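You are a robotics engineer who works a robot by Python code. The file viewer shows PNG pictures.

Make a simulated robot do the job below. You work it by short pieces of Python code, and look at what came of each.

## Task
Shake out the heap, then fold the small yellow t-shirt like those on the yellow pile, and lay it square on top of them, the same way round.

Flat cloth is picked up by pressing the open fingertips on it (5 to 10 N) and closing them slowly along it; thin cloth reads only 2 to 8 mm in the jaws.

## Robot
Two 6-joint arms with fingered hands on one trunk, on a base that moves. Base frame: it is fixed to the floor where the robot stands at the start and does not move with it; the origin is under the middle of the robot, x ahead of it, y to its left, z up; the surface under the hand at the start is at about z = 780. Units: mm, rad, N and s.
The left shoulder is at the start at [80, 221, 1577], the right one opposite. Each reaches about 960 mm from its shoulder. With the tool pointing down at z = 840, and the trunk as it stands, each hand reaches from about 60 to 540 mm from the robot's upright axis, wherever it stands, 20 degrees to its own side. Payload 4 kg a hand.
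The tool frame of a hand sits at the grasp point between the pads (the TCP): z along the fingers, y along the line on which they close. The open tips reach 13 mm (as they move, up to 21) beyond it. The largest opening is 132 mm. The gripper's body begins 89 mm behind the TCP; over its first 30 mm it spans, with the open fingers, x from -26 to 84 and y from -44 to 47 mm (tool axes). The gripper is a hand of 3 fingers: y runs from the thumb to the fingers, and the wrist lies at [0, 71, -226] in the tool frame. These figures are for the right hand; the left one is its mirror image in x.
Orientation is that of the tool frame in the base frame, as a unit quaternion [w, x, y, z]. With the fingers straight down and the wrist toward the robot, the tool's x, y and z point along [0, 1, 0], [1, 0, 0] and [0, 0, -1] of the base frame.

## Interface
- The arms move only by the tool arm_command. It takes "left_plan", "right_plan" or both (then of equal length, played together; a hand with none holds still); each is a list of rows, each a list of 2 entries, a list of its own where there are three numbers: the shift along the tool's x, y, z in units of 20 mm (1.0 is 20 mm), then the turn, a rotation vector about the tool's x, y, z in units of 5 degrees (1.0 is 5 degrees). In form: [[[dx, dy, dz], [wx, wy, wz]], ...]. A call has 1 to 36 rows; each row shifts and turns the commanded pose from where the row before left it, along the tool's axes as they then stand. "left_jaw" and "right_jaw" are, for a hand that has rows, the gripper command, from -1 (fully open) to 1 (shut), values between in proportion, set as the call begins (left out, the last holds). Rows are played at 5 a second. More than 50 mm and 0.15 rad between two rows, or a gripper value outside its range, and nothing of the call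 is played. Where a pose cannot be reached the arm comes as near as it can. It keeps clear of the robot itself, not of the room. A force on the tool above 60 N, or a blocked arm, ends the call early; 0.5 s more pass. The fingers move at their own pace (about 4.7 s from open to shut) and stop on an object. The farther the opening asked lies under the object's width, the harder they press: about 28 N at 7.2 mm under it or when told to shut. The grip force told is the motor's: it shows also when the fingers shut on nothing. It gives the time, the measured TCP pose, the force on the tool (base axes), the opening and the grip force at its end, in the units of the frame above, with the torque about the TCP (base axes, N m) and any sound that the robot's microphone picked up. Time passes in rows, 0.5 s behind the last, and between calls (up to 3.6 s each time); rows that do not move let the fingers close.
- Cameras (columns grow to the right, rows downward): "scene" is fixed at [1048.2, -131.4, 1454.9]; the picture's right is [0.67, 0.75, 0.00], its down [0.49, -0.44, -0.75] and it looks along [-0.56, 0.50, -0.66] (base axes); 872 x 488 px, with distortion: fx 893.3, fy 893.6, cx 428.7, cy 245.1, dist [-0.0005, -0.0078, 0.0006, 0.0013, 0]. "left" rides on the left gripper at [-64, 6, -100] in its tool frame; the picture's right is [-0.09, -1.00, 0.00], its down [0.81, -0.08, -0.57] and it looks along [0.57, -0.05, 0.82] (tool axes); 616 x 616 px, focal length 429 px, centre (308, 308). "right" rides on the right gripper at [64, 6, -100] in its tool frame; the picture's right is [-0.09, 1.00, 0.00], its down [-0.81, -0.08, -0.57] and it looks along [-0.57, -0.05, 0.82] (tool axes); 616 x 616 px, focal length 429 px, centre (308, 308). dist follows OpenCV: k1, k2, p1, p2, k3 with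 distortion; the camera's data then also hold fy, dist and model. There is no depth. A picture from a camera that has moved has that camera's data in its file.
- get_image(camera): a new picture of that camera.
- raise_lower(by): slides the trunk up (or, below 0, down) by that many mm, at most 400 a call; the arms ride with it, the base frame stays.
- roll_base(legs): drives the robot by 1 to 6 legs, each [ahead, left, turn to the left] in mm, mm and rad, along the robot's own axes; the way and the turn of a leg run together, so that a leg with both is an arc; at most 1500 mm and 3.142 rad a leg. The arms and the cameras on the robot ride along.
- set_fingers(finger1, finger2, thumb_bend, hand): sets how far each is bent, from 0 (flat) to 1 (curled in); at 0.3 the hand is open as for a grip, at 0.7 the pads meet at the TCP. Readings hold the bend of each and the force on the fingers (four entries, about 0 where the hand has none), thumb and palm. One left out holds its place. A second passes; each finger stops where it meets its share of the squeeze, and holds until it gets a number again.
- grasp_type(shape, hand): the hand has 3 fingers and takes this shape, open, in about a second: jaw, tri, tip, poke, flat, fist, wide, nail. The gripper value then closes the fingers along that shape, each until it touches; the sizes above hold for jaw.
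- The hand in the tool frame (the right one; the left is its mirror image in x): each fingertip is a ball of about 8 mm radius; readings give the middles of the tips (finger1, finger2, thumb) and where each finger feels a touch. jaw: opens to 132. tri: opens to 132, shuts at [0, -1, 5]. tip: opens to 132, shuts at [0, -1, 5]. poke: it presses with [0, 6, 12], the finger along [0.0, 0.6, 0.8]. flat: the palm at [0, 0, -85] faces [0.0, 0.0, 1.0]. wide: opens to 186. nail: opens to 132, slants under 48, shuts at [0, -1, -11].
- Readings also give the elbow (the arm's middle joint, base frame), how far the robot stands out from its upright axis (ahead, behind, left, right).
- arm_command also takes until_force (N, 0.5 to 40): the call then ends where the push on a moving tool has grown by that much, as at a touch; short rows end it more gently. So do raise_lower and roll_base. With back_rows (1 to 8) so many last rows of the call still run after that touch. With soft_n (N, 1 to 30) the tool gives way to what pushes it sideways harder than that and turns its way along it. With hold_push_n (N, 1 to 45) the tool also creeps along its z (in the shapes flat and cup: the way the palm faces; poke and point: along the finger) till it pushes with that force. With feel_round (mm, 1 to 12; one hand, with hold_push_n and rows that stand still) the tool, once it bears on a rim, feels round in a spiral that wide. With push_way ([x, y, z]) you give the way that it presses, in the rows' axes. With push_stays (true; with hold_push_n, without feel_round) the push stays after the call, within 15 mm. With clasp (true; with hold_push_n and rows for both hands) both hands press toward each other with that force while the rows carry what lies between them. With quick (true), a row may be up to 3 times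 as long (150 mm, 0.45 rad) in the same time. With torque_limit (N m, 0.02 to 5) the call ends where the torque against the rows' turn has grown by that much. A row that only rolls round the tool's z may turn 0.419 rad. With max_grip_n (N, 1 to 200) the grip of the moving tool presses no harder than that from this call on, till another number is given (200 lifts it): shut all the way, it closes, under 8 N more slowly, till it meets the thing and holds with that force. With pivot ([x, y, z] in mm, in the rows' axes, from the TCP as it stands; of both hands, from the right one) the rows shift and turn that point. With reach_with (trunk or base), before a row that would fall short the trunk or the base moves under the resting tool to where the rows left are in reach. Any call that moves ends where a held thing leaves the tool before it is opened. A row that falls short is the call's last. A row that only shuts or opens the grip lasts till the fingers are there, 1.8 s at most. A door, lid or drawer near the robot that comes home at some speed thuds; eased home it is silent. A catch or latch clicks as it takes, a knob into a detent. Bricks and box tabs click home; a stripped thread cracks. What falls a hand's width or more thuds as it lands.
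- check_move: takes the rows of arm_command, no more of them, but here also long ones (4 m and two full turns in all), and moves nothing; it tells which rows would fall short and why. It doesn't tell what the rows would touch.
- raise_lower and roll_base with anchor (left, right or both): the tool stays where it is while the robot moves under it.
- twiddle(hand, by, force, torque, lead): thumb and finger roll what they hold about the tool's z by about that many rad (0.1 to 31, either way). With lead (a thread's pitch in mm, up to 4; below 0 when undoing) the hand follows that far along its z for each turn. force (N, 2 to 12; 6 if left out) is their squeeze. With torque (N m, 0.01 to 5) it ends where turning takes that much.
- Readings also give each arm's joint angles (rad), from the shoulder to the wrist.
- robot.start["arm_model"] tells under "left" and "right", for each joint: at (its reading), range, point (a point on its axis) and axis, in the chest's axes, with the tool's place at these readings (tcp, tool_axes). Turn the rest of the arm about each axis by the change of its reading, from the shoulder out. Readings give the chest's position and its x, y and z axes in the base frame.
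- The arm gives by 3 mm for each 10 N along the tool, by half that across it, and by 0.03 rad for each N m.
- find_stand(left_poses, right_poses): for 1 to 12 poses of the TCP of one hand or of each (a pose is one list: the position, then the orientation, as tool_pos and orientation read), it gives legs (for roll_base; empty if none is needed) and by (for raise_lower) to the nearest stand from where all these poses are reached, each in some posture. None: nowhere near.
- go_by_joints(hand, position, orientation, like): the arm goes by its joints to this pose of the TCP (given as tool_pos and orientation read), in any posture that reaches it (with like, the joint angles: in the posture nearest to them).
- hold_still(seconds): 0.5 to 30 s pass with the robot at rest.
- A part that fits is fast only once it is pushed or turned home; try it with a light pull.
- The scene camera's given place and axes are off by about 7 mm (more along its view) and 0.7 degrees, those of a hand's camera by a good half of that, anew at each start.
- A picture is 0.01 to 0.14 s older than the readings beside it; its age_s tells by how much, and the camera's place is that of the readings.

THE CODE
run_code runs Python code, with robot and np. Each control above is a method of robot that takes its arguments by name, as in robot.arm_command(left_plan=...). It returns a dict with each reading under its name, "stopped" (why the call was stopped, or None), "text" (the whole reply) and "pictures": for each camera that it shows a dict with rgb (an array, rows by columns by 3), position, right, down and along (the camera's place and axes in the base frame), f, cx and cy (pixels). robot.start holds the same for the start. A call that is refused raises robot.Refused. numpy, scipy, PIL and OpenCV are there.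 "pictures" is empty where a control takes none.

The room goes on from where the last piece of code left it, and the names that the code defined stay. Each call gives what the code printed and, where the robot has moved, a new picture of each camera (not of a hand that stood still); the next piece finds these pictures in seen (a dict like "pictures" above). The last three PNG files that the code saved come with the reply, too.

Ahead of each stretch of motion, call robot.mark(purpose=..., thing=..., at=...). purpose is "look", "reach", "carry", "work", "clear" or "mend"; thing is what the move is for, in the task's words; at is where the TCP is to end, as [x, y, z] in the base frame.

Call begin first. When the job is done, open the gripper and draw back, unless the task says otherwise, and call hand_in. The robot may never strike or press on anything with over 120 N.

Request:
begin()

```text
The code runs in /workdir/runs/start0.
t: 0.0
left_tool_pos: [728.5, 221.4, 1045.8]
left_orientation: [0.175, 0.685, 0.685, 0.175]
left_contact_force: [0.0, 0.0, 0.0]
left_ft_torque: [0.0, 0.0, 0.0]
left_opening: 132.0
left_gripper_force: 0.0
left_shape: jaw
left_bend: [0.3, 0.3, 0.3]
left_finger forces: [0.0, 0.0, 0.1, 0.0, 0.0, 0.0]
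left_fingertips: [[-12.3, 74.2, 4.3], [12.5, 74.1, 5.8], [-0.3, -74.3, 3.6]]
left_joint angles: [0.0, 0.639, 0.0, 0.99, 0.0, -1.824, 0.0]
left_elbow: [334.0, 221.0, 1299.0]
right_tool_pos: [605.8, 2.4, 1022.8]
right_orientation: [-0.001, 0.707, 0.707, -0.001]
right_contact_force: [0.0, 0.0, 0.0]
right_ft_torque: [0.0, 0.0, 0.0]
right_opening: 132.0
right_gripper_force: 0.0
right_shape: jaw
right_bend: [0.3, 0.3, 0.3]
right_finger forces: [0.0, 0.0, 0.1, 0.0, 0.0, 0.0]
right_fingertips: [[12.1, 74.1, 4.8], [-12.0, 73.9, 4.8], [-0.3, -74.9, 4.3]]
right_joint angles: [-0.36, 0.841, 0.0, 0.532, 0.255, -2.025, 0.393]
right_elbow: [365.0, -114.0, 1355.0]
trunk travel left (down, up): [-829.0, 11.0]
robot x, y, heading: [2.2, 1.7, -0.004]
stands out: [810.0, 290.0, 290.0, 310.0]
chest position: [5.8, 1.0, 1576.6]
chest axes: [[1.0, 0.0, -0.0037], [0.0, 1.0, -0.0007], [0.0037, 0.0007, 1.0]]
at 0 s; pictures: scene, right, left
```

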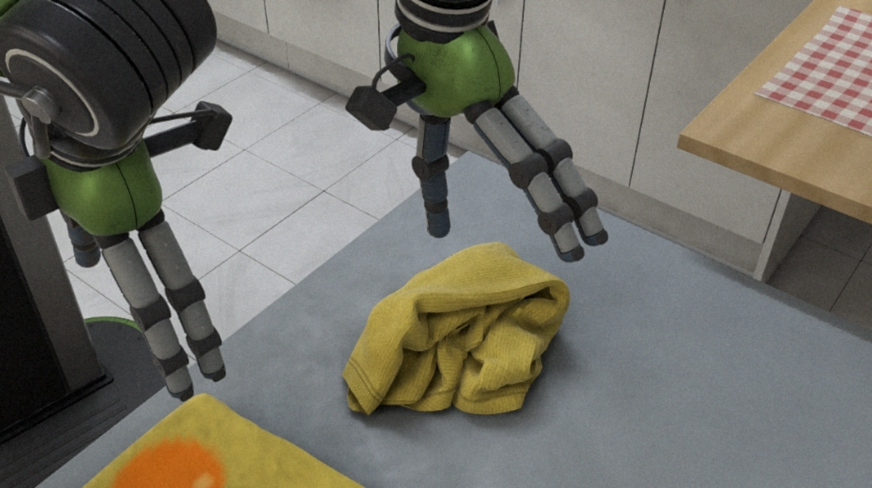

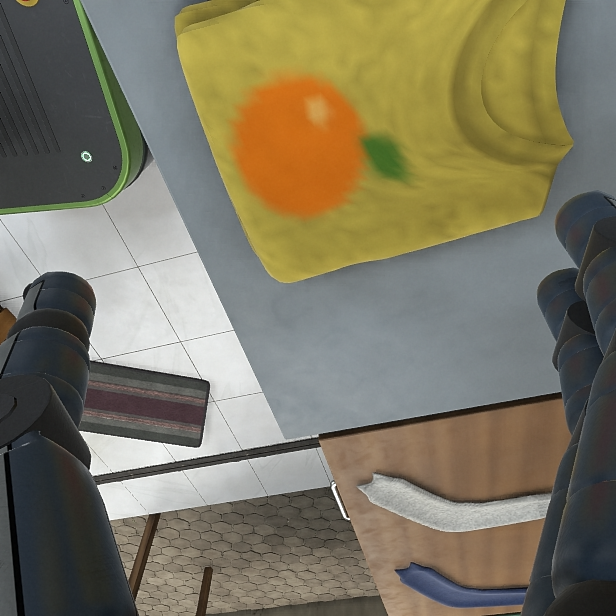

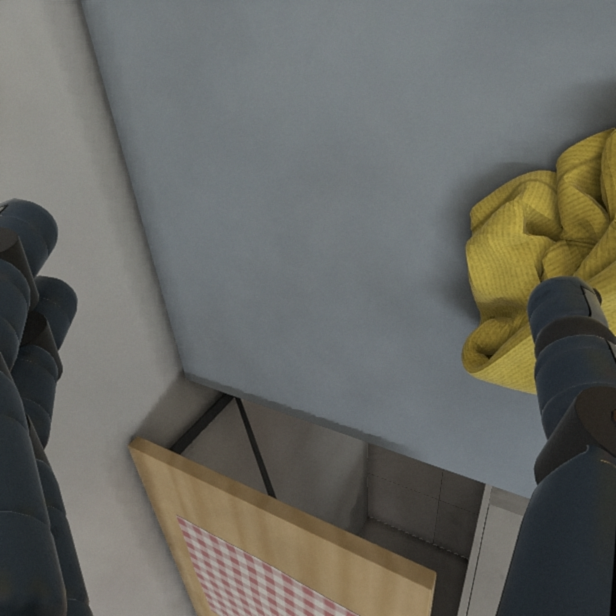

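```python
import numpy as np, cv2
from PIL import Image
S=robot.start
print(S.keys())
for k,p in S['pictures'].items():
    print(k,{a:(b if a!='rgb' else b.shape) for a,b in p.items()})
print(S['arm_model'])
print(S['text'])
```

```text
dict_keys(['stopped', 'text', 't', 'left_tool_pos', 'left_orientation', 'left_contact_force', 'left_ft_torque', 'left_opening', 'left_gripper_force', 'left_shape', 'left_bend', 'left_finger forces', 'left_fingertips', 'left_joint angles', 'left_elbow', 'right_tool_pos', 'right_orientation', 'right_contact_force', 'right_ft_torque', 'right_opening', 'right_gripper_force', 'right_shape', 'right_bend', 'right_finger forces', 'right_fingertips', 'right_joint angles', 'right_elbow', 'trunk travel left (down, up)', 'robot x, y, heading', 'stands out', 'chest position', 'chest axes', 'pictures', 'arm_model'])
scene {'position': array([1048.2, -131.4, 1454.9]), 'right': array([0.6665, 0.7455, 0.    ]), 'down': array([ 0.493 , -0.4407, -0.7501]), 'along': array([-0.5592,  0.5   , -0.6613]), 'f': 893.3, 'cx': 428.7, 'cy': 245.1, 'fy': 893.6, 'dist': array([-0.0005, -0.0078,  0.0006,  0.0013,  0.    ]), 'model': 'radial', 'age_s': 0.033, 'rgb': (488, 872, 3)}
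right {'position': array([ 611.8,   67.5, 1121.9]), 'right': array([ 0.9958, -0.0912, -0.0026]), 'down': array([-0.073 , -0.8143,  0.5758]), 'along': array([-0.0546, -0.5733, -0.8175]), 'f': 428.9, 'cx': 308.0, 'cy': 308.0, 'age_s': 0.036, 'rgb': (616, 616, 3)}
left {'position': array([ 686.5,  157.6, 1135.9]), 'right': array([-0.874 , -0.0941, -0.4766]), 'down': array([-0.3425,  0.815 ,  0.4673]), 'along': array([ 0.3445,  0.5717, -0.7446]), 'f': 428.9, 'cx': 308.0, 'cy': 308.0, 'age_s': 0.023, 'rgb': (616, 616, 3)}
{'left': {'at': [-0.00017, 0.63949, 0.0, 0.98943, 0.0, -1.82439, 0.00017], 'range': [[-1.8675, 1.8675], [-1.15192, 2.16421], [0.0, 0.0], [0.03491, 2.56563], [-2.86234, 2.86234], [-2.00713, 2.00713], [-3.00197, 3.00197]], 'point': [[73.8, 219.7, 104.2], [74.2, 219.8, 0.6], [141.7, 219.8, -89.5], [329.5, 219.9, -276.7], [441.0, 219.9, -307.8], [673.2, 219.9, -293.5], [659.8, 219.9, -362.2]], 'axis': [[-0.0037, -0.0007, 1.0], [-0.0002, -1.0, -0.0007], [0.0, 0.0, 0.0], [-0.0002, -1.0, -0.0007], [-0.9981, 0.0002, -0.0619], [-0.0002, -1.0, -0.0007], [0.1905, -0.0007, 0.9817]], 'slides': [False, False, False, False, False, False, False], 'tcp': [720.8, 220.0, -525.0], 'tool_axes': [[0.0001, 1.0, 0.0007], [0.8745, -0.0004, 0.4851], [0.4851, 0.0006, -0.8745]]}, 'right': {'at': [-0.35901, 0.8416, 0.0, 0.53163, 0.25412, -2.02476, 0.39252], 'range': [[-1.8675, 1.8675], [-1.15192, 2.16421], [0.0, 0.0], [0.03491, 2.56563], [-2.86234, 2.86234], [-2.00713, 2.00713], [-3.00197, 3.00197]], 'point': [[73.8, -221.9, 103.9], [74.2, -221.9, 0.3], [153.0, -192.3, -74.4], [360.5, -114.6, -220.2], [454.2, -79.5, -278.5], [667.8, 0.7, -323.3], [623.1, 0.8, -377.2]], 'axis': [[0.0037, 0.0007, -1.0], [0.3513, -0.9362, 0.0007], [0.0, 0.0, 0.0], [0.3513, -0.9362, 0.0007], [0.9187, 0.3446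, -0.1928], [0.2947, -0.9234, -0.2461], [-0.639, 0.001, -0.7692]], 'slides': [False, False, False, False, False, False, False], 'tcp': [598.2, 1.0, -549.3], 'tool_axes': [[-0.0005, 1.0, 0.0018], [1.0, 0.0005, 0.0049], [0.0049, 0.0018, -1.0]]}}
t: 0.0
left_tool_pos: [728.5, 221.4, 1045.8]
left_orientation: [0.175, 0.685, 0.685, 0.175]
left_contact_force: [0.0, 0.0, 0.0]
left_ft_torque: [0.0, 0.0, 0.0]
left_opening: 132.0
left_gripper_force: 0.0
left_shape: jaw
left_bend: [0.3, 0.3, 0.3]
left_finger forces: [0.0, 0.0, 0.1, 0.0, 0.0, 0.0]
left_fingertips: [[-12.3, 74.2, 4.3], [12.5, 74.1, 5.8], [-0.3, -74.3, 3.6]]
left_joint angles: [0.0, 0.639, 0.0, 0.99, 0.0, -1.824, 0.0]
left_elbow: [334.0, 221.0, 1299.0]
right_tool_pos: [605.8, 2.4, 1022.8]
right_orientation: [-0.001, 0.707, 0.707, -0.001]
right_contact_force: [0.0, 0.0, 0.0]
right_ft_torque: [0.0, 0.0, 0.0]
right_opening: 132.0
right_gripper_force: 0.0
right_shape: jaw
right_bend: [0.3, 0.3, 0.3]
right_finger forces: [0.0, 0.0, 0.1, 0.0, 0.0, 0.0]
right_fingertips: [[12.1, 74.1, 4.8], [-12.0, 73.9, 4.8], [-0.3, -74.9, 4.3]]
right_joint angles: [-0.36, 0.841, 0.0, 0.532, 0.255, -2.025, 0.393]
right_elbow: [365.0, -114.0, 1355.0]
trunk travel left (down, up): [-829.0, 11.0]
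robot x, y, heading: [2.2, 1.7, -0.004]
stands out: [810.0, 290.0, 290.0, 310.0]
chest position: [5.8, 1.0, 1576.6]
chest axes: [[1.0, 0.0, -0.0037], [0.0, 1.0, -0.0007], [0.0037, 0.0007, 1.0]]
at 0 s; pictures: none, as the robot has not moved
```

```python
import os
from scipy.spatial.transform import Rotation as Rot
def ray(p,u,v):
    fy=p.get('fy',p['f'])
    if 'dist' in p:
        K=np.array([[p['f'],0,p['cx']],[0,fy,p['cy']],[0,0,1]])
        x,y=cv2.undistortPoints(np.array([[[u,v]]],float),K,np.array(p['dist'],float))[0,0]
    else:
        x=(u-p['cx'])/p['f'];y=(v-p['cy'])/fy
    d=np.array(p['along'])+x*np.array(p['right'])+y*np.array(p['down'])
    return np.array(p['position']),d/np.linalg.norm(d)
def onz(p,u,v,z=780):
    o,d=ray(p,u,v); return o+d*(z-o[2])/d[2]
def proj(p,X):
    X=np.asarray(X,float); D=X-np.array(p['position'])
    z=D@np.array(p['along']); x=D@np.array(p['right'])/z; y=D@np.array(p['down'])/z
    if 'dist' in p:
        k1,k2,p1,p2,k3=p['dist']; r2=x*x+y*y
        s=1+k1*r2+k2*r2**2+k3*r2**3
        x,y=x*s+2*p1*x*y+p2*(r2+2*x*x), y*s+p1*(r2+2*y*y)+2*p2*x*y
    return np.stack([p['cx']+p['f']*x,p['cy']+p.get('fy',p['f'])*y],-1),z
def tri(obs):
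    A=np.zeros((3,3));b=np.zeros(3);rs=[]
    for p,u,v in obs:
        o,d=ray(p,u,v);M=np.eye(3)-np.outer(d,d);A+=M;b+=M@o;rs.append((o,d))
    X=np.linalg.solve(A,b)
    return X,[np.linalg.norm(np.cross(X-o,d)) for o,d in rs]
def ortho(p,z=780,xr=(250,1150),yr=(-600,650),s=1.0,grid=True):
    # up = +x, left = +y
    xs=np.arange(xr[1],xr[0],-1/s); ys=np.arange(yr[1],yr[0],-1/s)
    Y,X=np.meshgrid(ys,xs)
    P=np.stack([X,Y,np.full_like(X,z)],-1)
    uv,zz=proj(p,P)
    uv[zz<20]=-1000
    im=cv2.remap(p['rgb'],uv[...,0].astype('float32'),uv[...,1].astype('float32'),cv2.INTER_CUBIC)
    if grid: im=drawgrid(im,xr,yr,s)
    return im
def drawgrid(im,xr,yr,s,step=100):
    im=im.copy(); o=im.copy()
    for x in range(int(np.ceil(xr[0]/step))*step,int(xr[1]),step):
        r=int((xr[1]-x)*s); cv2.line(o,(0,r),(im.shape[1],r),(0,255,255),1); cv2.putText(im,str(x),(2,r-2),0,0.45,(255,0,0),1);cv2.putText(o,str(x),(2,r-2),0,0.45,(255,0,0),1)
    for y in range(int(np.ceil(yr[0]/step))*step,int(yr[1]),step):
        c=int((yr[1]-y)*s); cv2.line(o,(c,0),(c,im.shape[0]),(0,255,255),1); cv2.putText(im,str(y),(c+2,12),0,0.45,(255,0,0),1);cv2.putText(o,str(y),(c+2,12),0,0.45,(255,0,0),1)
    return cv2.addWeighted(im,0.65,o,0.35,0)
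def save(im,n): Image.fromarray(im).save(n)
P0=S['pictures']
for k in P0: save(ortho(P0[k],s=0.8),f'o_{k}.png')
```

```text
at 0 s; pictures: o_scene.png, o_right.png, o_left.png
```

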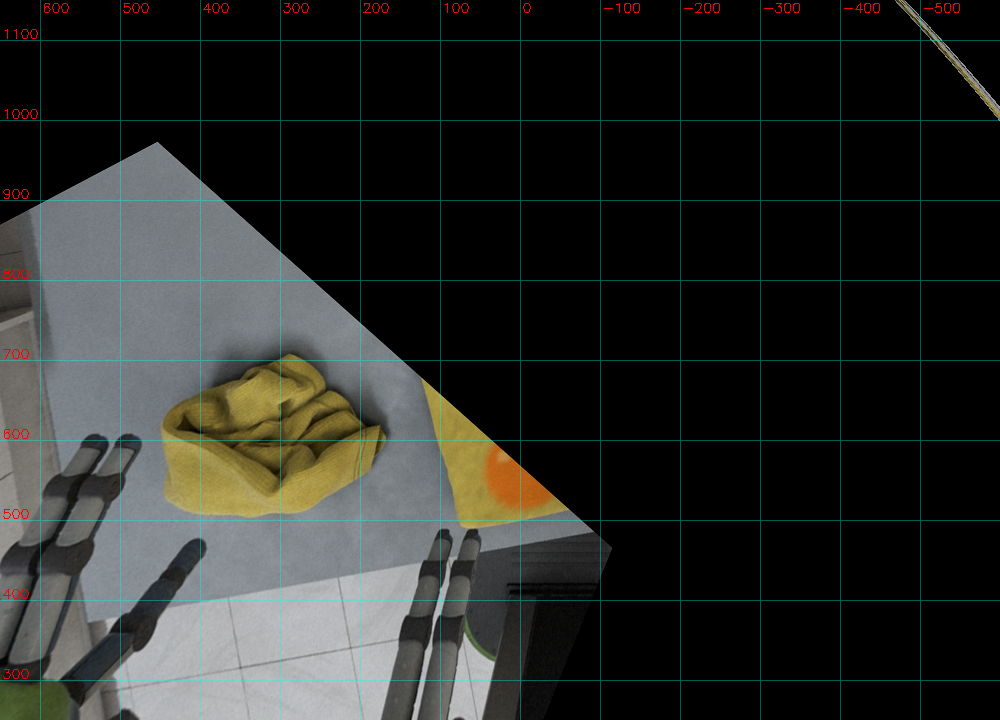

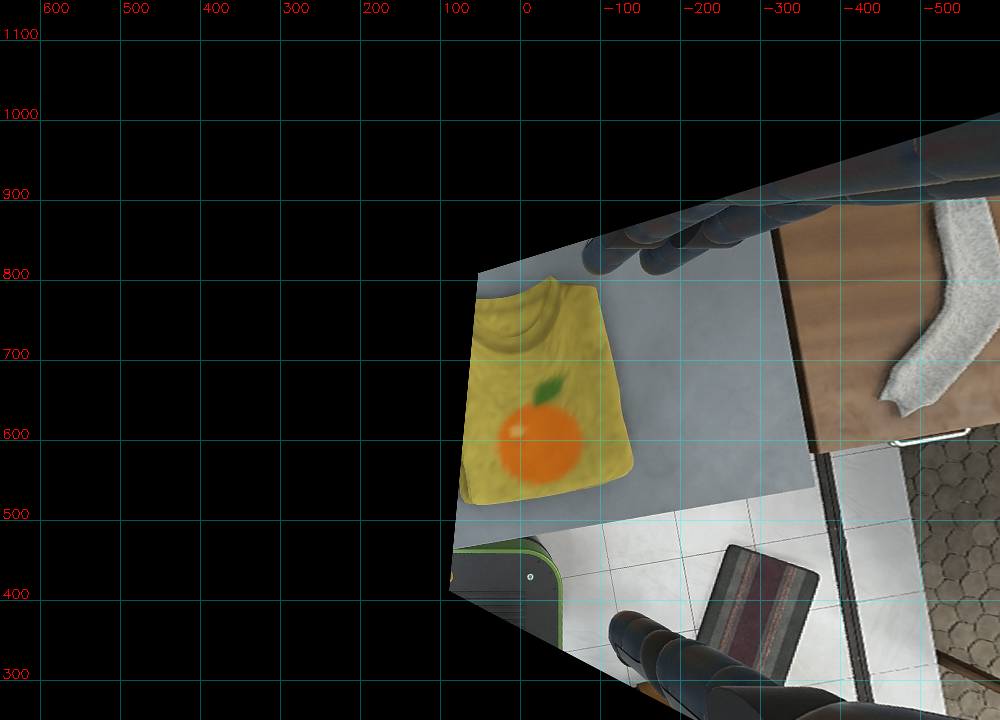

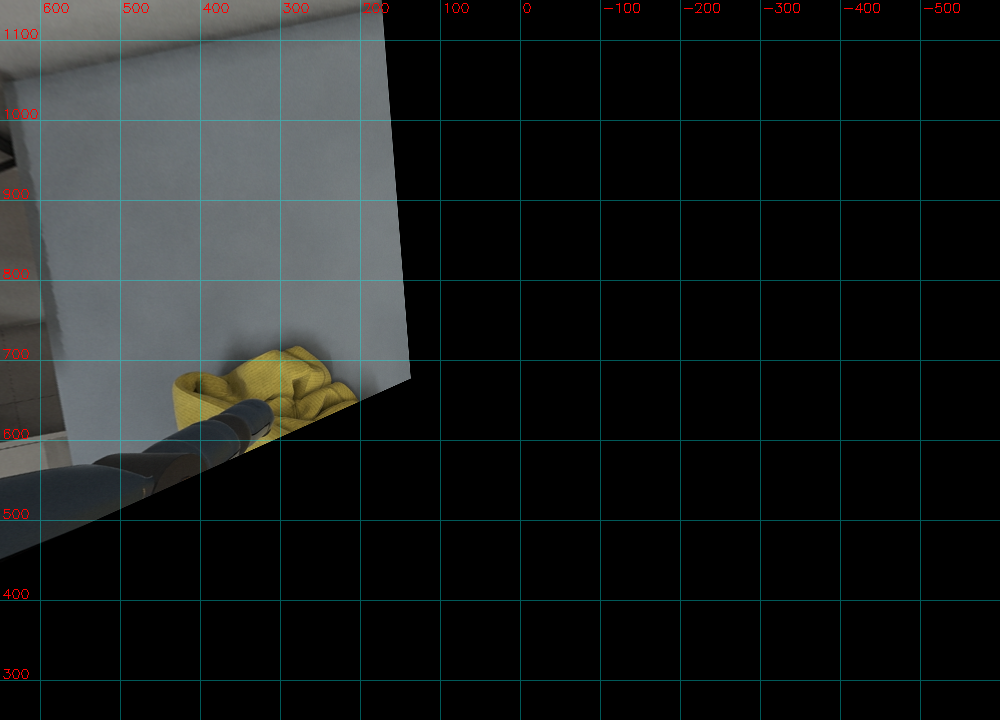

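```python
def crop(p,u0,v0,u1,v1,s=3,name=None,ticks=True):
    im=cv2.resize(p['rgb'][v0:v1,u0:u1],None,fx=s,fy=s,interpolation=cv2.INTER_CUBIC)
    if ticks:
        st=20 if s>=3 else 50
        for u in range((u0//st+1)*st,u1,st):
            c=int((u-u0+0.5)*s); cv2.line(im,(c,0),(c,8),(255,0,0),1); cv2.putText(im,str(u),(c-12,20),0,0.4,(255,0,0),1)
        for v in range((v0//st+1)*st,v1,st):
            r=int((v-v0+0.5)*s); cv2.line(im,(0,r),(8,r),(255,0,0),1); cv2.putText(im,str(v),(10,r+4),0,0.4,(255,0,0),1)
    if name: save(im,name)
    return im
crop(P0['scene'],320,220,600,440,4,'a.png')
crop(P0['right'],150,0,600,300,2.4,'b.png')
crop(P0['left'],430,100,616,420,3,'c.png')
# pile corner
print(tri([(P0['scene'],203,394),(P0['right'],177,37)]))
print(tri([(P0['scene'],167,478),(P0['right'],300,146)]))
print(tri([(P0['scene'],207,482),(P0['right'],317,108)]))
```

```text
(array([533.38356983,  59.14887184, 827.30717727]), [np.float64(0.7405532931033207), np.float64(0.7405532931033872)])
(array([597.4031886 ,  -8.52765525, 834.93876457]), [np.float64(3.2288608469662456), np.float64(3.2288608469662776)])
(array([611.93844844,  13.82953442, 823.29897654]), [np.float64(0.09115606836402984), np.float64(0.09115606836408384)])
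at 0 s; pictures: a.png, b.png, c.png
```

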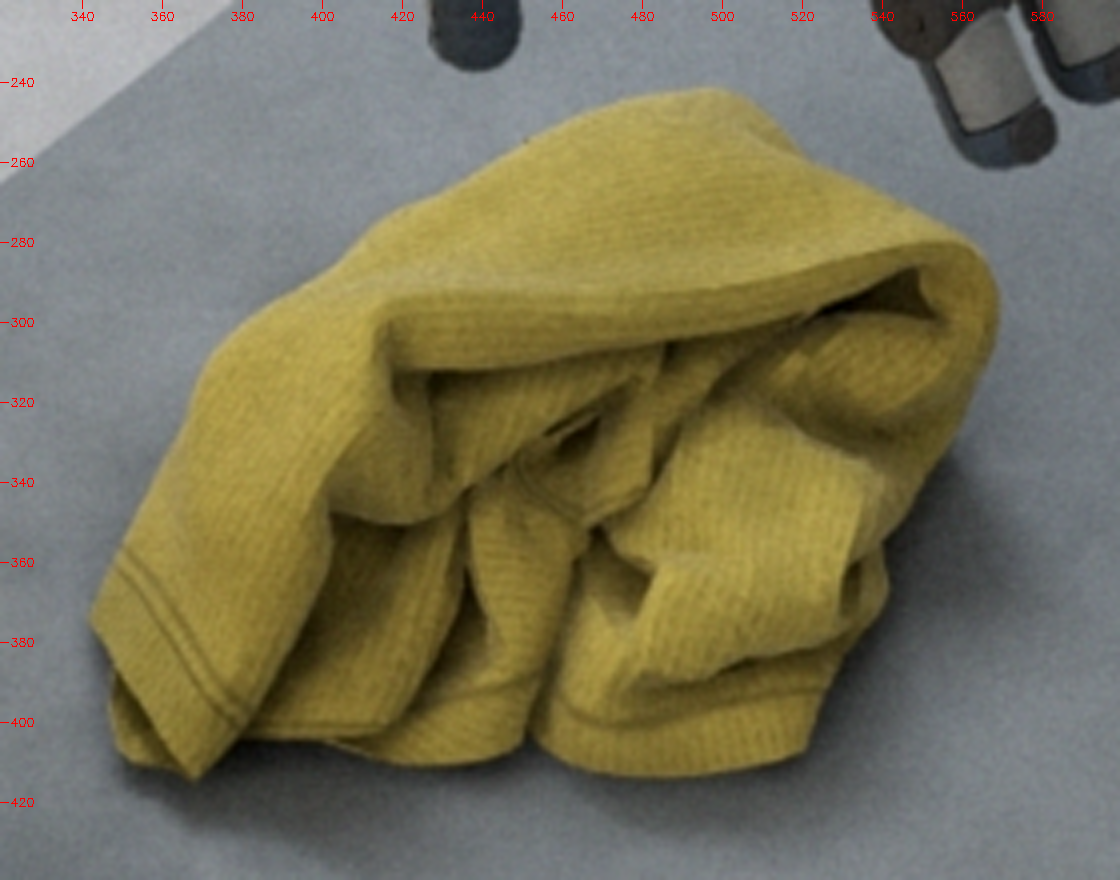

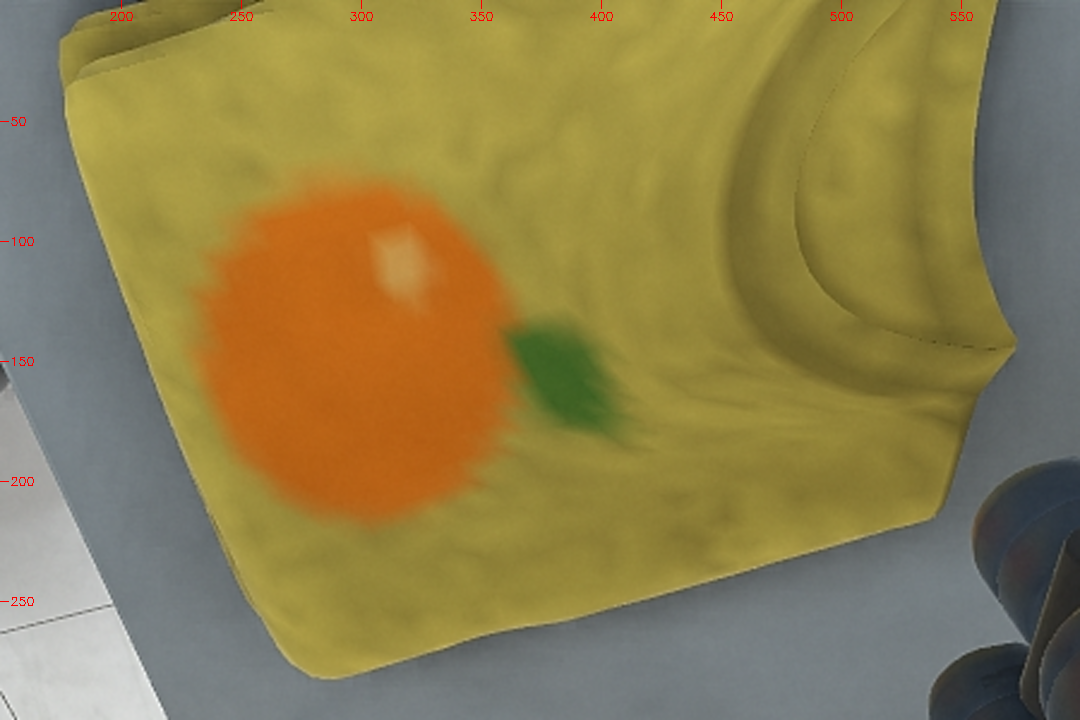

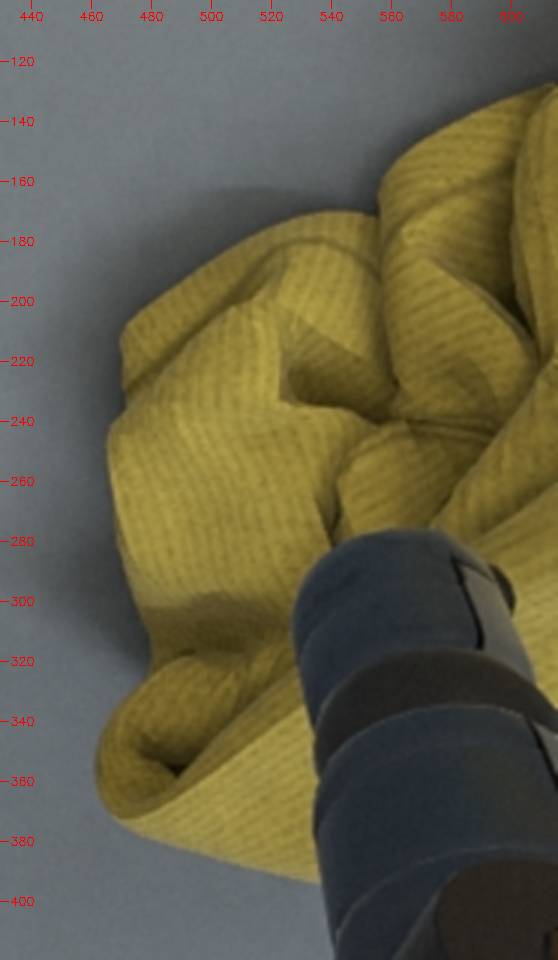

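```python
from scipy.optimize import least_squares
AM=S['arm_model']
def q2R(q): return Rot.from_quat([q[1],q[2],q[3],q[0]]).as_matrix()
def R2q(R):
    x,y,z,w=Rot.from_matrix(R).as_quat(); return [w,x,y,z]
JI=[0,1,3,4,5,6]
def rod(a,t):
    K=np.array([[0,-a[2],a[1]],[a[2],0,-a[0]],[-a[1],a[0],0]]); return np.eye(3)+np.sin(t)*K+(1-np.cos(t))*K@K
_M={}
for h in AM:
    m=AM[h]; A=np.array(m['tool_axes']).T; U,_,Vt=np.linalg.svd(A)
    _M[h]=dict(at=np.array(m['at'])[JI],pt=np.array(m['point'])[JI],ax=np.array([np.array(m['axis'][i])/np.linalg.norm(m['axis'][i]) for i in JI]),tcp=np.array(m['tcp']),A=U@Vt,rng=np.array(m['range'])[JI])
def fk(h,q,full=False):
    m=_M[h];R=np.eye(3);t=np.zeros(3);pts=[];axs=[]
    for i in range(6):
        pts.append(R@m['pt'][i]+t);axs.append(R@m['ax'][i])
        Ri=rod(m['ax'][i],q[i]-m['at'][i]); ti=m['pt'][i]-Ri@m['pt'][i]
        t=R@ti+t;R=R@Ri
    if full: return R@m['tcp']+t,R@m['A'],np.array(pts),np.array(axs)
    return R@m['tcp']+t,R@m['A']
def ik(h,p,R,q0,iters=60):
    m=_M[h];q=np.array(q0,float)
    for _ in range(iters):
        pp,RR,pts,axs=fk(h,q,True)
        e=np.r_[(p-pp),200*Rot.from_matrix(R@RR.T).as_rotvec()]
        if np.linalg.norm(e)<0.2:break
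        J=np.r_[np.cross(axs,pp-pts).T,200*axs.T]
        dq=np.linalg.solve(J.T@J+100*np.eye(6),J.T@e)
        n=np.abs(dq).max()
        if n>0.3:dq*=0.3/n
        q=np.clip(q+dq,m['rng'][:,0],m['rng'][:,1])
    return q,np.linalg.norm(e)
print(np.array(S['chest axes']), fk('right',_M['right']['at']))
# table edge: scene & right camera
sc=P0['scene'];rc=P0['right'];lc=P0['left']
for z in (760,780,800):
    a=[onz(sc,467,152,z),onz(sc,240,330,z),onz(sc,40,485,z)];b=[onz(rc,84,0,z),onz(rc,286,438,z)]
    print(z,np.round(a),np.round(b))
save(ortho(rc,z=827,xr=(480,830),yr=(-170,130),s=2.5),'a.png')
save(ortho(sc,z=827,xr=(480,830),yr=(-170,130),s=2.5),'b.png')
```

```text
[[ 1.0e+00  0.0e+00 -3.7e-03]
 [ 0.0e+00  1.0e+00 -7.0e-04]
 [ 3.7e-03  7.0e-04  1.0e+00]] (array([ 598.2,    1. , -549.3]), array([[-5.04403034e-04,  9.99987870e-01,  4.89948264e-03],
       [ 9.99998255e-01,  4.95583216e-04,  1.80120023e-03],
       [ 1.79875028e-03,  4.90038262e-03, -9.99986375e-01]]))
760 [[355. 557. 760.]
 [429. 154. 760.]
 [470. -86. 760.]] [[ 458.   85.  760.]
 [ 540. -392.  760.]]
780 [[375. 537. 780.]
 [446. 145. 780.]
 [487. -87. 780.]] [[ 467.   84.  780.]
 [ 544. -366.  780.]]
800 [[395. 518. 800.]
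 [464. 137. 800.]
 [504. -89. 800.]] [[ 475.   83.  800.]
 [ 548. -341.  800.]]
at 0 s; pictures: a.png, b.png
```

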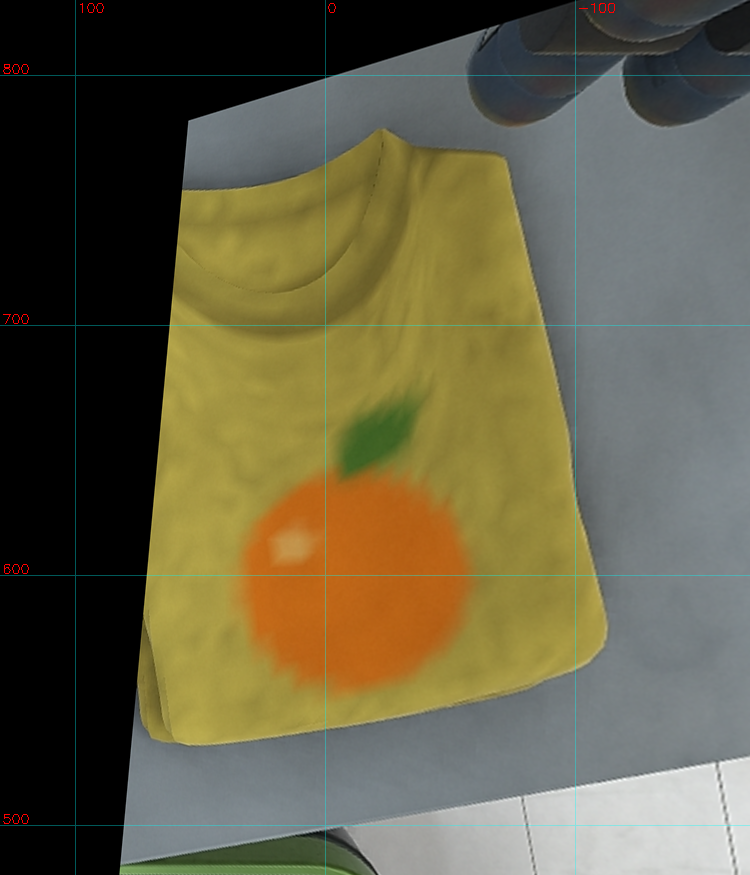

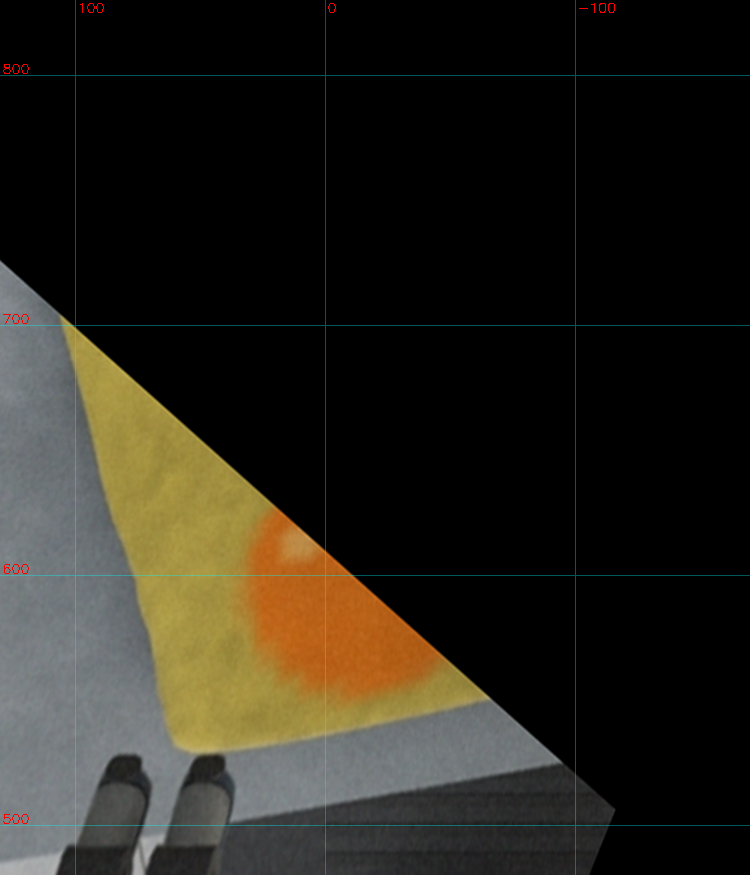

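```python
Rdown=np.array([[0,1,0],[1,0,0],[0,0,-1]],float).T
def Rz(a): return rod(np.array([0,0,1.]),np.radians(a))
def Ry(a): return rod(np.array([0,1.,0]),np.radians(a))
def Rx(a): return rod(np.array([1.,0,0]),np.radians(a))
def ori(yaw=0,pitch=0,roll=0):
    # yaw about vertical; pitch>0: fingers lean forward(+x); roll>0: fingers lean to +y
    return Rx(roll)@Ry(-pitch)@Rz(yaw)@Rdown
def reach(h,p,R,chestz,seeds=None):
    pc=np.array(p,float)-np.array([4,0,chestz]); best=None
    for s in seeds or ([0,0.4,0.9,0,-1.6,0],[0,0.4,0.9,0.8,-1.2,1.5],[0,0.4,0.9,-0.8,-1.2,-1.5],[0,0.0,1.3,0,-1.2,2.7],[0,0.0,1.3,0,-1.2,-2.7]):
        q,e=ik(h,pc,R,s,40)
        if e<1: return q
    return None
import time
t=time.time()
for cz in (1577,1450,1350):
  for yaw in (0,45,90,135,180,-45,-90,-135):
    out=[]
    for y in (0,200):
        s=''
        for x in range(300,851,50):
            s+='#' if reach('left',[x,y,790],ori(yaw),cz) is not None else '.'
        out.append(s)
    print(cz,yaw,out)
print(time.time()-t)
```

```text
1577 0 ['###.........', '####........']
1577 45 ['###.........', '####........']
1577 90 ['#####.......', '#####.......']
1577 135 ['.####.......', '######......']
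1577 180 ['#####.......', '####..#.....']
1577 -45 ['##..........', '####........']
1577 -90 ['###.........', '#####.......']
1577 -135 ['####........', '######......']
1450 0 ['....#.......', '.....#......']
1450 45 ['######......', '...####.....']
1450 90 ['#######.....', '########....']
1450 135 ['.#######....', '#########...']
1450 180 ['########....', '##..........']
1450 -45 ['....#.......', '....###.....']
1450 -90 ['.#####......', '#######.....']
1450 -135 ['#######.....', '#########...']
1350 0 ['......#.....', '............']
1350 45 ['#######.....', '.......#....']
1350 90 ['#########...', '#########...']
1350 135 ['.########...', '##########..']
1350 180 ['#########...', '#...........']
1350 -45 ['......#.....', '.......#....']
1350 -90 ['.....##.....', '#########...']
1350 -135 ['#########...', '##########..']
28.17875337600708
at 0 s; pictures: none, as the robot has not moved
```

```python
for z in (100,150,200,250,300,350):
    print(z,np.round(onz(rc,30,211,z)),np.round(onz(rc,135,140,z)),np.round(onz(rc,90,20,z)),np.round(onz(sc,110,317,z)))
print(onz(sc,467,152,785),onz(sc,860,338,785),onz(lc,183,373,785),onz(lc,85,5,785),onz(lc,520,495,785))
for cz in (1577,1450,1350):
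  for yaw,pitch in ((0,15),(0,30),(45,15),(60,0),(90,15),(180,0),(180,15)):
    out=[]
    for y in (0,150):
        s=''
        for x in range(350,951,50):
            s+='#' if reach('left',[x,y,790],ori(yaw,pitch),cz,seeds=([0,0.4,0.9,0,-1.6,0],[0,0.4,0.9,0.5,-1.2,1.5],[0,0.0,1.3,0,-1.2,2.7],[0,0.0,1.3,0,-1.2,-2.7])) is not None else '.'
        out.append(s)
    print(cz,yaw,pitch,out)
```

```text
100 [-127. -289.  100.] [ 192. -146.  100.] [177.  84. 100.] [-374.  241.  100.]
150 [ -90. -272.  150.] [ 213. -135.  150.] [198.  84. 150.] [-322.  227.  150.]
200 [ -54. -254.  200.] [ 233. -125.  200.] [220.  83. 200.] [-269.  213.  200.]
250 [ -18. -237.  250.] [ 254. -115.  250.] [241.  82. 250.] [-217.  199.  250.]
300 [  18. -219.  300.] [ 274. -104.  300.] [262.  81. 300.] [-164.  186.  300.]
350 [  54. -202.  350.] [295. -94. 350.] [283.  80. 350.] [-112.  172.  350.]
[379.61033236 532.44258901 785.        ] [878.95668657 606.10800651 785.        ] [1045.55894585  631.67733599  785.        ] [1128.19131451  176.63695284  785.        ] [579.46446468 555.54287826 785.        ]
1577 0 15 ['###..........', '####.........']
1577 0 30 ['####.........', '#####........']
1577 45 15 ['####.........', '####.........']
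1577 60 0 ['###..........', '###..........']
1577 90 15 ['#####........', '#####........']
1577 180 0 ['####.........', '#####........']
1577 180 15 ['#####........', '######.......']
1450 0 15 ['######.......', '######.......']
1450 0 30 ['#######......', '########.....']
1450 45 15 ['######.......', '#######......']
1450 60 0 ['#####........', '######.......']
1450 90 15 ['#######......', '########.....']
1450 180 0 ['#######......', '########.....']
1450 180 15 ['########.....', '#########....']
1350 0 15 ['.....##......', '......##.....']
1350 0 30 ['########.....', '#########....']
1350 45 15 ['########.....', '########.....']
1350 60 0 ['#######......', '....###......']
1350 90 15 ['#########....', '#########....']
1350 180 0 ['########.....', '#########....']
1350 180 15 ['#########....', '##########...']
at 0 s; pictures: none, as the robot has not moved
```

```python
print('wood table corner',tri([(sc,680,135),(lc,435,572)]))
TH=np.radians(10.4)
EU=np.array([np.cos(TH),np.sin(TH),0]);EV=np.array([-np.sin(TH),np.cos(TH),0]);EZ=np.array([0,0,1.])
RT=np.stack([EU,EV,EZ],1)
def W(u,v,z): return RT@np.array([u,v,z],float)   # table frame -> base frame
def T(p): return RT.T@np.asarray(p,float)
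last=S
def leg_to(u,v,head=TH):
    x,y,h=last['robot x, y, heading']; tgt=W(u,v,0)[:2]
    d=rod(EZ,-h)[:2,:2]@(tgt-np.array([x,y])); th=head-h
    if abs(th)<1e-4: return [float(d[0]),float(d[1]),0.0]
    M=np.array([[np.sin(th),-(1-np.cos(th))],[1-np.cos(th),np.sin(th)]])/th
    a=np.linalg.solve(M,d); return [float(a[0]),float(a[1]),float(th)]
def rep(r):
    global last
    last=r
    print('t',r['t'],'stopped',r['stopped'])
    for h in ('left','right'):
        print(h,'uvz',np.round(T(r[h+'_tool_pos']),1),'F',r[h+'_contact_force'],'open',r[h+'_opening'],'grip',r[h+'_gripper_force'],'q',np.round(np.array(r[h+'_joint angles'])[JI],2))
    x,y,hd=r['robot x, y, heading']; print('base uv',np.round(T([x,y,0])[:2],1),'head',round(np.degrees(hd-TH),2),'chest z',r['chest position'][2])
    return r
lg=leg_to(140,190);print(lg)
```

```text
wood table corner (array([629.30966861, 609.69667022, 889.6779726 ]), [np.float64(11.388866379129183), np.float64(11.388866379129368)])
[119.62901098155024, 200.94032197480783, 0.18551424220741028]
at 0 s; pictures: none, as the robot has not moved
```

```python
robot.mark(purpose='reach',thing='heap',at=[float(x) for x in W(746,190,1022)])
r=rep(robot.roll_base(legs=[lg]))
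print(r['stands out'])
```

```text
t 2.6 stopped None
left uvz [ 862.3  411.4 1046.8] F [0.2, 0.6, -0.2] open 132.0 grip 0.2 q [ 0.    0.64  1.    0.   -1.83  0.  ]
right uvz [ 740.3  192.  1022.8] F [-0.5, -0.4, 0.3] open 132.0 grip 0.1 q [-0.36  0.84  0.53  0.26 -2.03  0.39]
base uv [134.  187.2] head 0.26 chest z 1576.6
[810.0, 290.0, 290.0, 310.0]
at 3 s; pictures: scene, right, left
```

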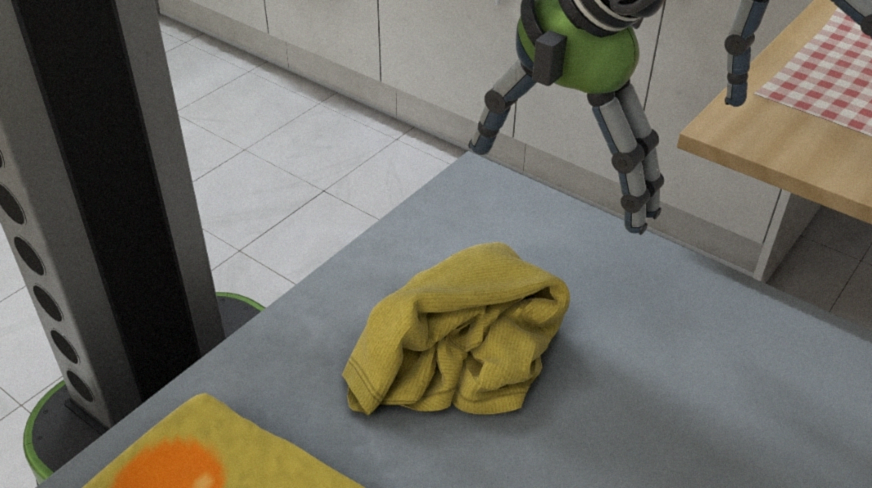

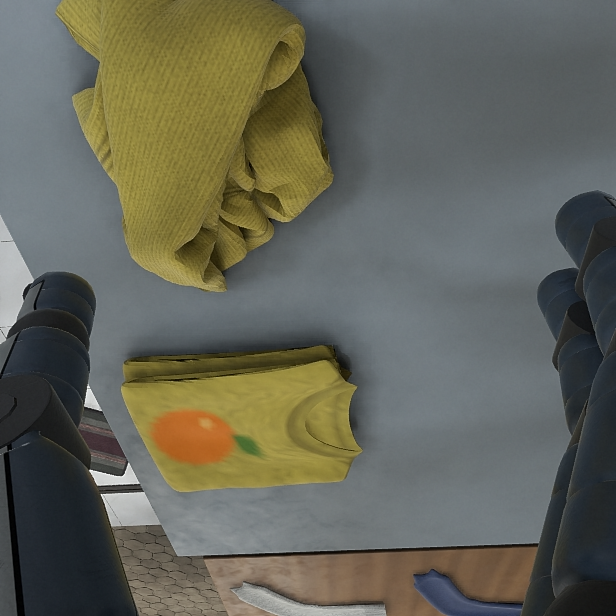

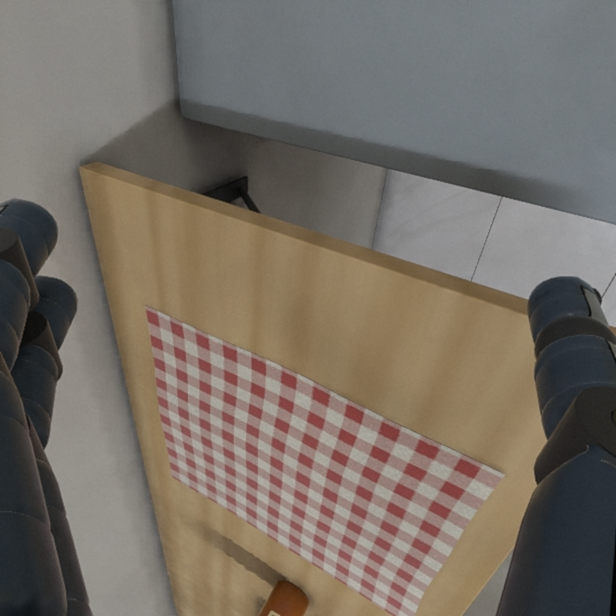

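```python
P1=dict(seen)
def orthoT(p,z=785,ur=(430,1150),vr=(-300,500),s=1.2,grid=True,step=50):
    us=np.arange(ur[1],ur[0],-1/s); vs=np.arange(vr[1],vr[0],-1/s)
    V,U=np.meshgrid(vs,us)
    P=np.stack([U,V,np.full_like(U,z)],-1)@RT.T
    uv,zz=proj(p,P); uv[zz<20]=-1000
    D=P-np.array(p['position']); uv[np.linalg.norm(D,axis=-1)>2.5*np.abs(zz)]=-1000
    im=cv2.remap(p['rgb'],uv[...,0].astype('float32'),uv[...,1].astype('float32'),cv2.INTER_CUBIC)
    return drawgridT(im,ur,vr,s,step) if grid else im
def drawgridT(im,xr,yr,s,step=50):
    o=im.copy()
    for x in range(int(np.ceil(xr[0]/step))*step,int(xr[1]),step):
        r=int((xr[1]-x)*s); cv2.line(o,(0,r),(im.shape[1],r),(0,255,255),1)
    for y in range(int(np.ceil(yr[0]/step))*step,int(yr[1]),step):
        c=int((yr[1]-y)*s); cv2.line(o,(c,0),(c,im.shape[0]),(0,255,255),1)
    im=cv2.addWeighted(im,0.78,o,0.22,0)
    for x in range(int(np.ceil(xr[0]/step))*step,int(xr[1]),step):
        cv2.putText(im,str(x),(2,int((xr[1]-x)*s)-2),0,0.42,(255,0,0),1)
    for y in range(int(np.ceil(yr[0]/step))*step,int(yr[1]),step):
        cv2.putText(im,str(y),(int((yr[1]-y)*s)+2,12),0,0.42,(255,0,0),1)
    return im
def triT(obs):
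    X,e=tri(obs); return np.round(T(X),1),np.round(e,1)
r1=P1['right']
crop(r1,40,0,360,310,3.2,'a.png')
crop(r1,100,320,380,510,4,'b.png')
print('collar R',triT([(rc,573,146),(r1,362,451)]))
print('shoulder R',triT([(rc,540,214),(r1,344,481)]))
print('near R',triT([(rc,282,282),(r1,178,491)]))
print('near L',triT([(rc,178,37),(r1,123,386),(sc,203,394)]))
print('leaf',triT([(rc,383,156),(r1,247,445)]))
print('table corner',triT([(rc,286,438),(r1,177,555)]))
print('wood',triT([(lc,133,440),(P1['left'],81,166)]),'tablecorner',triT([(lc,183,373),(P1['left'],181,114)]))
```

```text
collar R (array([ 770.6, -171.5,  809. ]), array([0.4, 0.4]))
shoulder R (array([ 746.5, -213.5,  818.7]), array([0.5, 0.5]))
near R (array([ 541.6, -218.1,  818.9]), array([0.4, 0.4]))
near L (array([532.7, -36.3, 819.3]), array([1.9, 2.2, 3.2]))
leaf (array([ 640.6, -140.6,  815.4]), array([0., 0.]))
table corner (array([ 468.9, -453.3,  783.5]), array([1.6, 1.6]))
wood (array([1157.8,  479.6,  892.8]), array([5.3, 5.3])) tablecorner (array([1164.4,  453. ,  767. ]), array([0.3, 0.3]))
at 3 s; pictures: a.png, b.png
```

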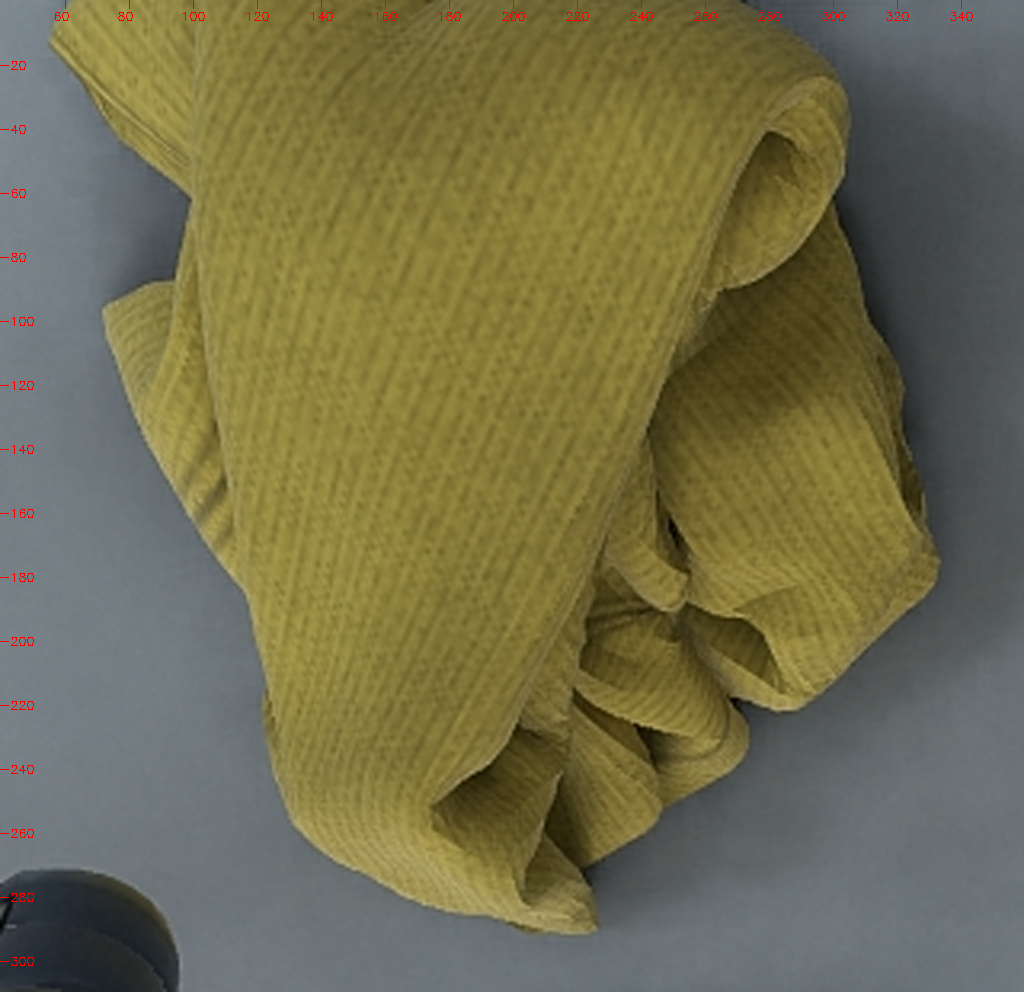

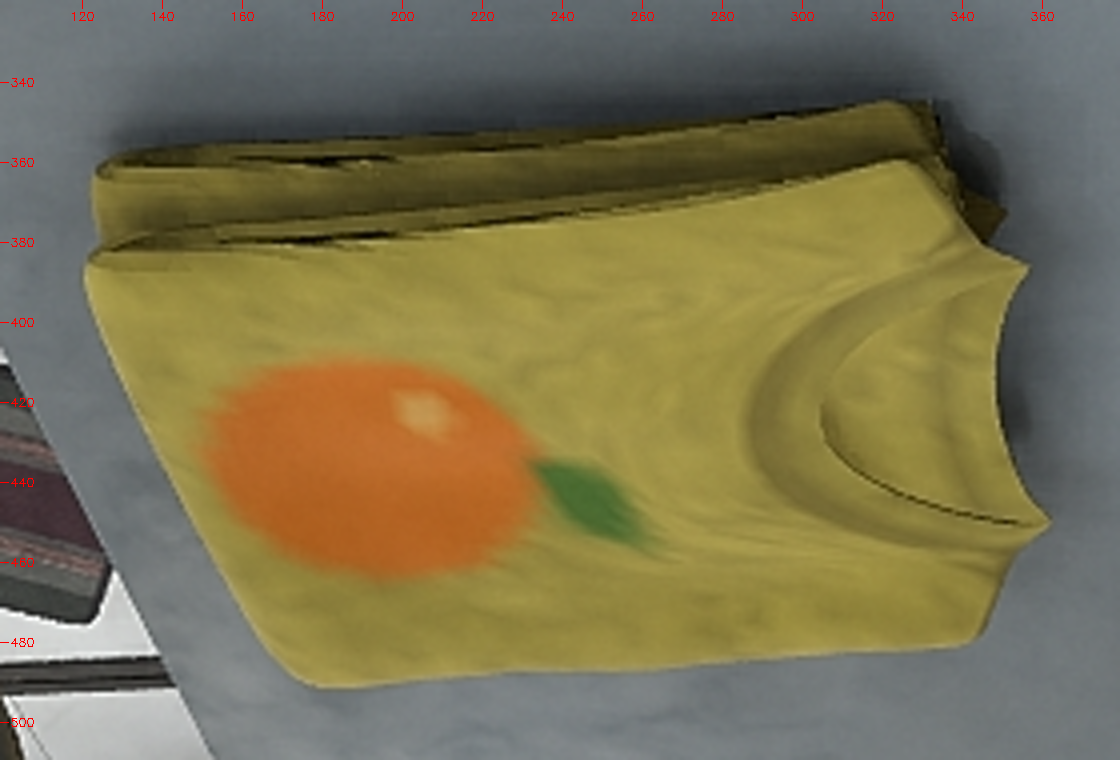

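```python
s1=P1['scene']
crop(s1,325,320,445,430,8,'a.png')
crop(r1,110,200,270,310,6,'b.png')
def epi(p,u,v,q,zs=(780,800,820,840,860,880)):
    return [(z,tuple(np.round(proj(q,onz(p,u,v,z))[0]).astype(int).tolist()),tuple(np.round(T(onz(p,u,v,z))[:2]).astype(int).tolist())) for z in zs]
for uv in ((367,413),(343,375),(349,405),(402,350),(416,296),(520,406),(568,292)):
    print(uv,epi(s1,*uv,r1))
```

```text
(367, 413) [(780, (212, 275), (639, 62)), (800, (223, 296), (650, 51)), (820, (234, 319), (660, 39)), (840, (245, 342), (671, 28)), (860, (258, 367), (682, 17)), (880, (271, 394), (693, 6))]
(343, 375) [(780, (154, 259), (590, 83)), (800, (165, 281), (602, 71)), (820, (176, 304), (614, 59)), (840, (189, 328), (627, 47)), (860, (202, 354), (639, 35)), (880, (215, 381), (652, 23))]
(349, 405) [(780, (192, 280), (619, 59)), (800, (203, 301), (630, 47)), (820, (214, 323), (642, 36)), (840, (225, 346), (653, 25)), (860, (238, 371), (665, 14)), (880, (251, 398), (676, 3))]
(402, 350) [(780, (162, 192), (615, 144)), (800, (174, 216), (626, 130)), (820, (187, 242), (638, 116)), (840, (200, 269), (650, 103)), (860, (214, 297), (661, 89)), (880, (229, 327), (673, 75))]
(416, 296) [(780, (86, 104), (578, 213)), (800, (100, 132), (591, 197)), (820, (114, 161), (603, 181)), (840, (130, 191), (616, 166)), (860, (146, 224), (629, 150)), (880, (163, 258), (642, 134))]
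(520, 406) [(780, (323, 160), (748, 157)), (800, (335, 186), (755, 143)), (820, (347, 213), (763, 129)), (840, (361, 241), (771, 115)), (860, (375, 271), (779, 101)), (880, (390, 303), (786, 87))]
(568, 292) [(780, (227, -115), (703, 318)), (800, (243, -79), (712, 299)), (820, (261, -41), (721, 280)), (840, (280, -1), (730, 262)), (860, (299, 41), (739, 243)), (880, (320, 86), (748, 224))]
at 3 s; pictures: a.png, b.png
```

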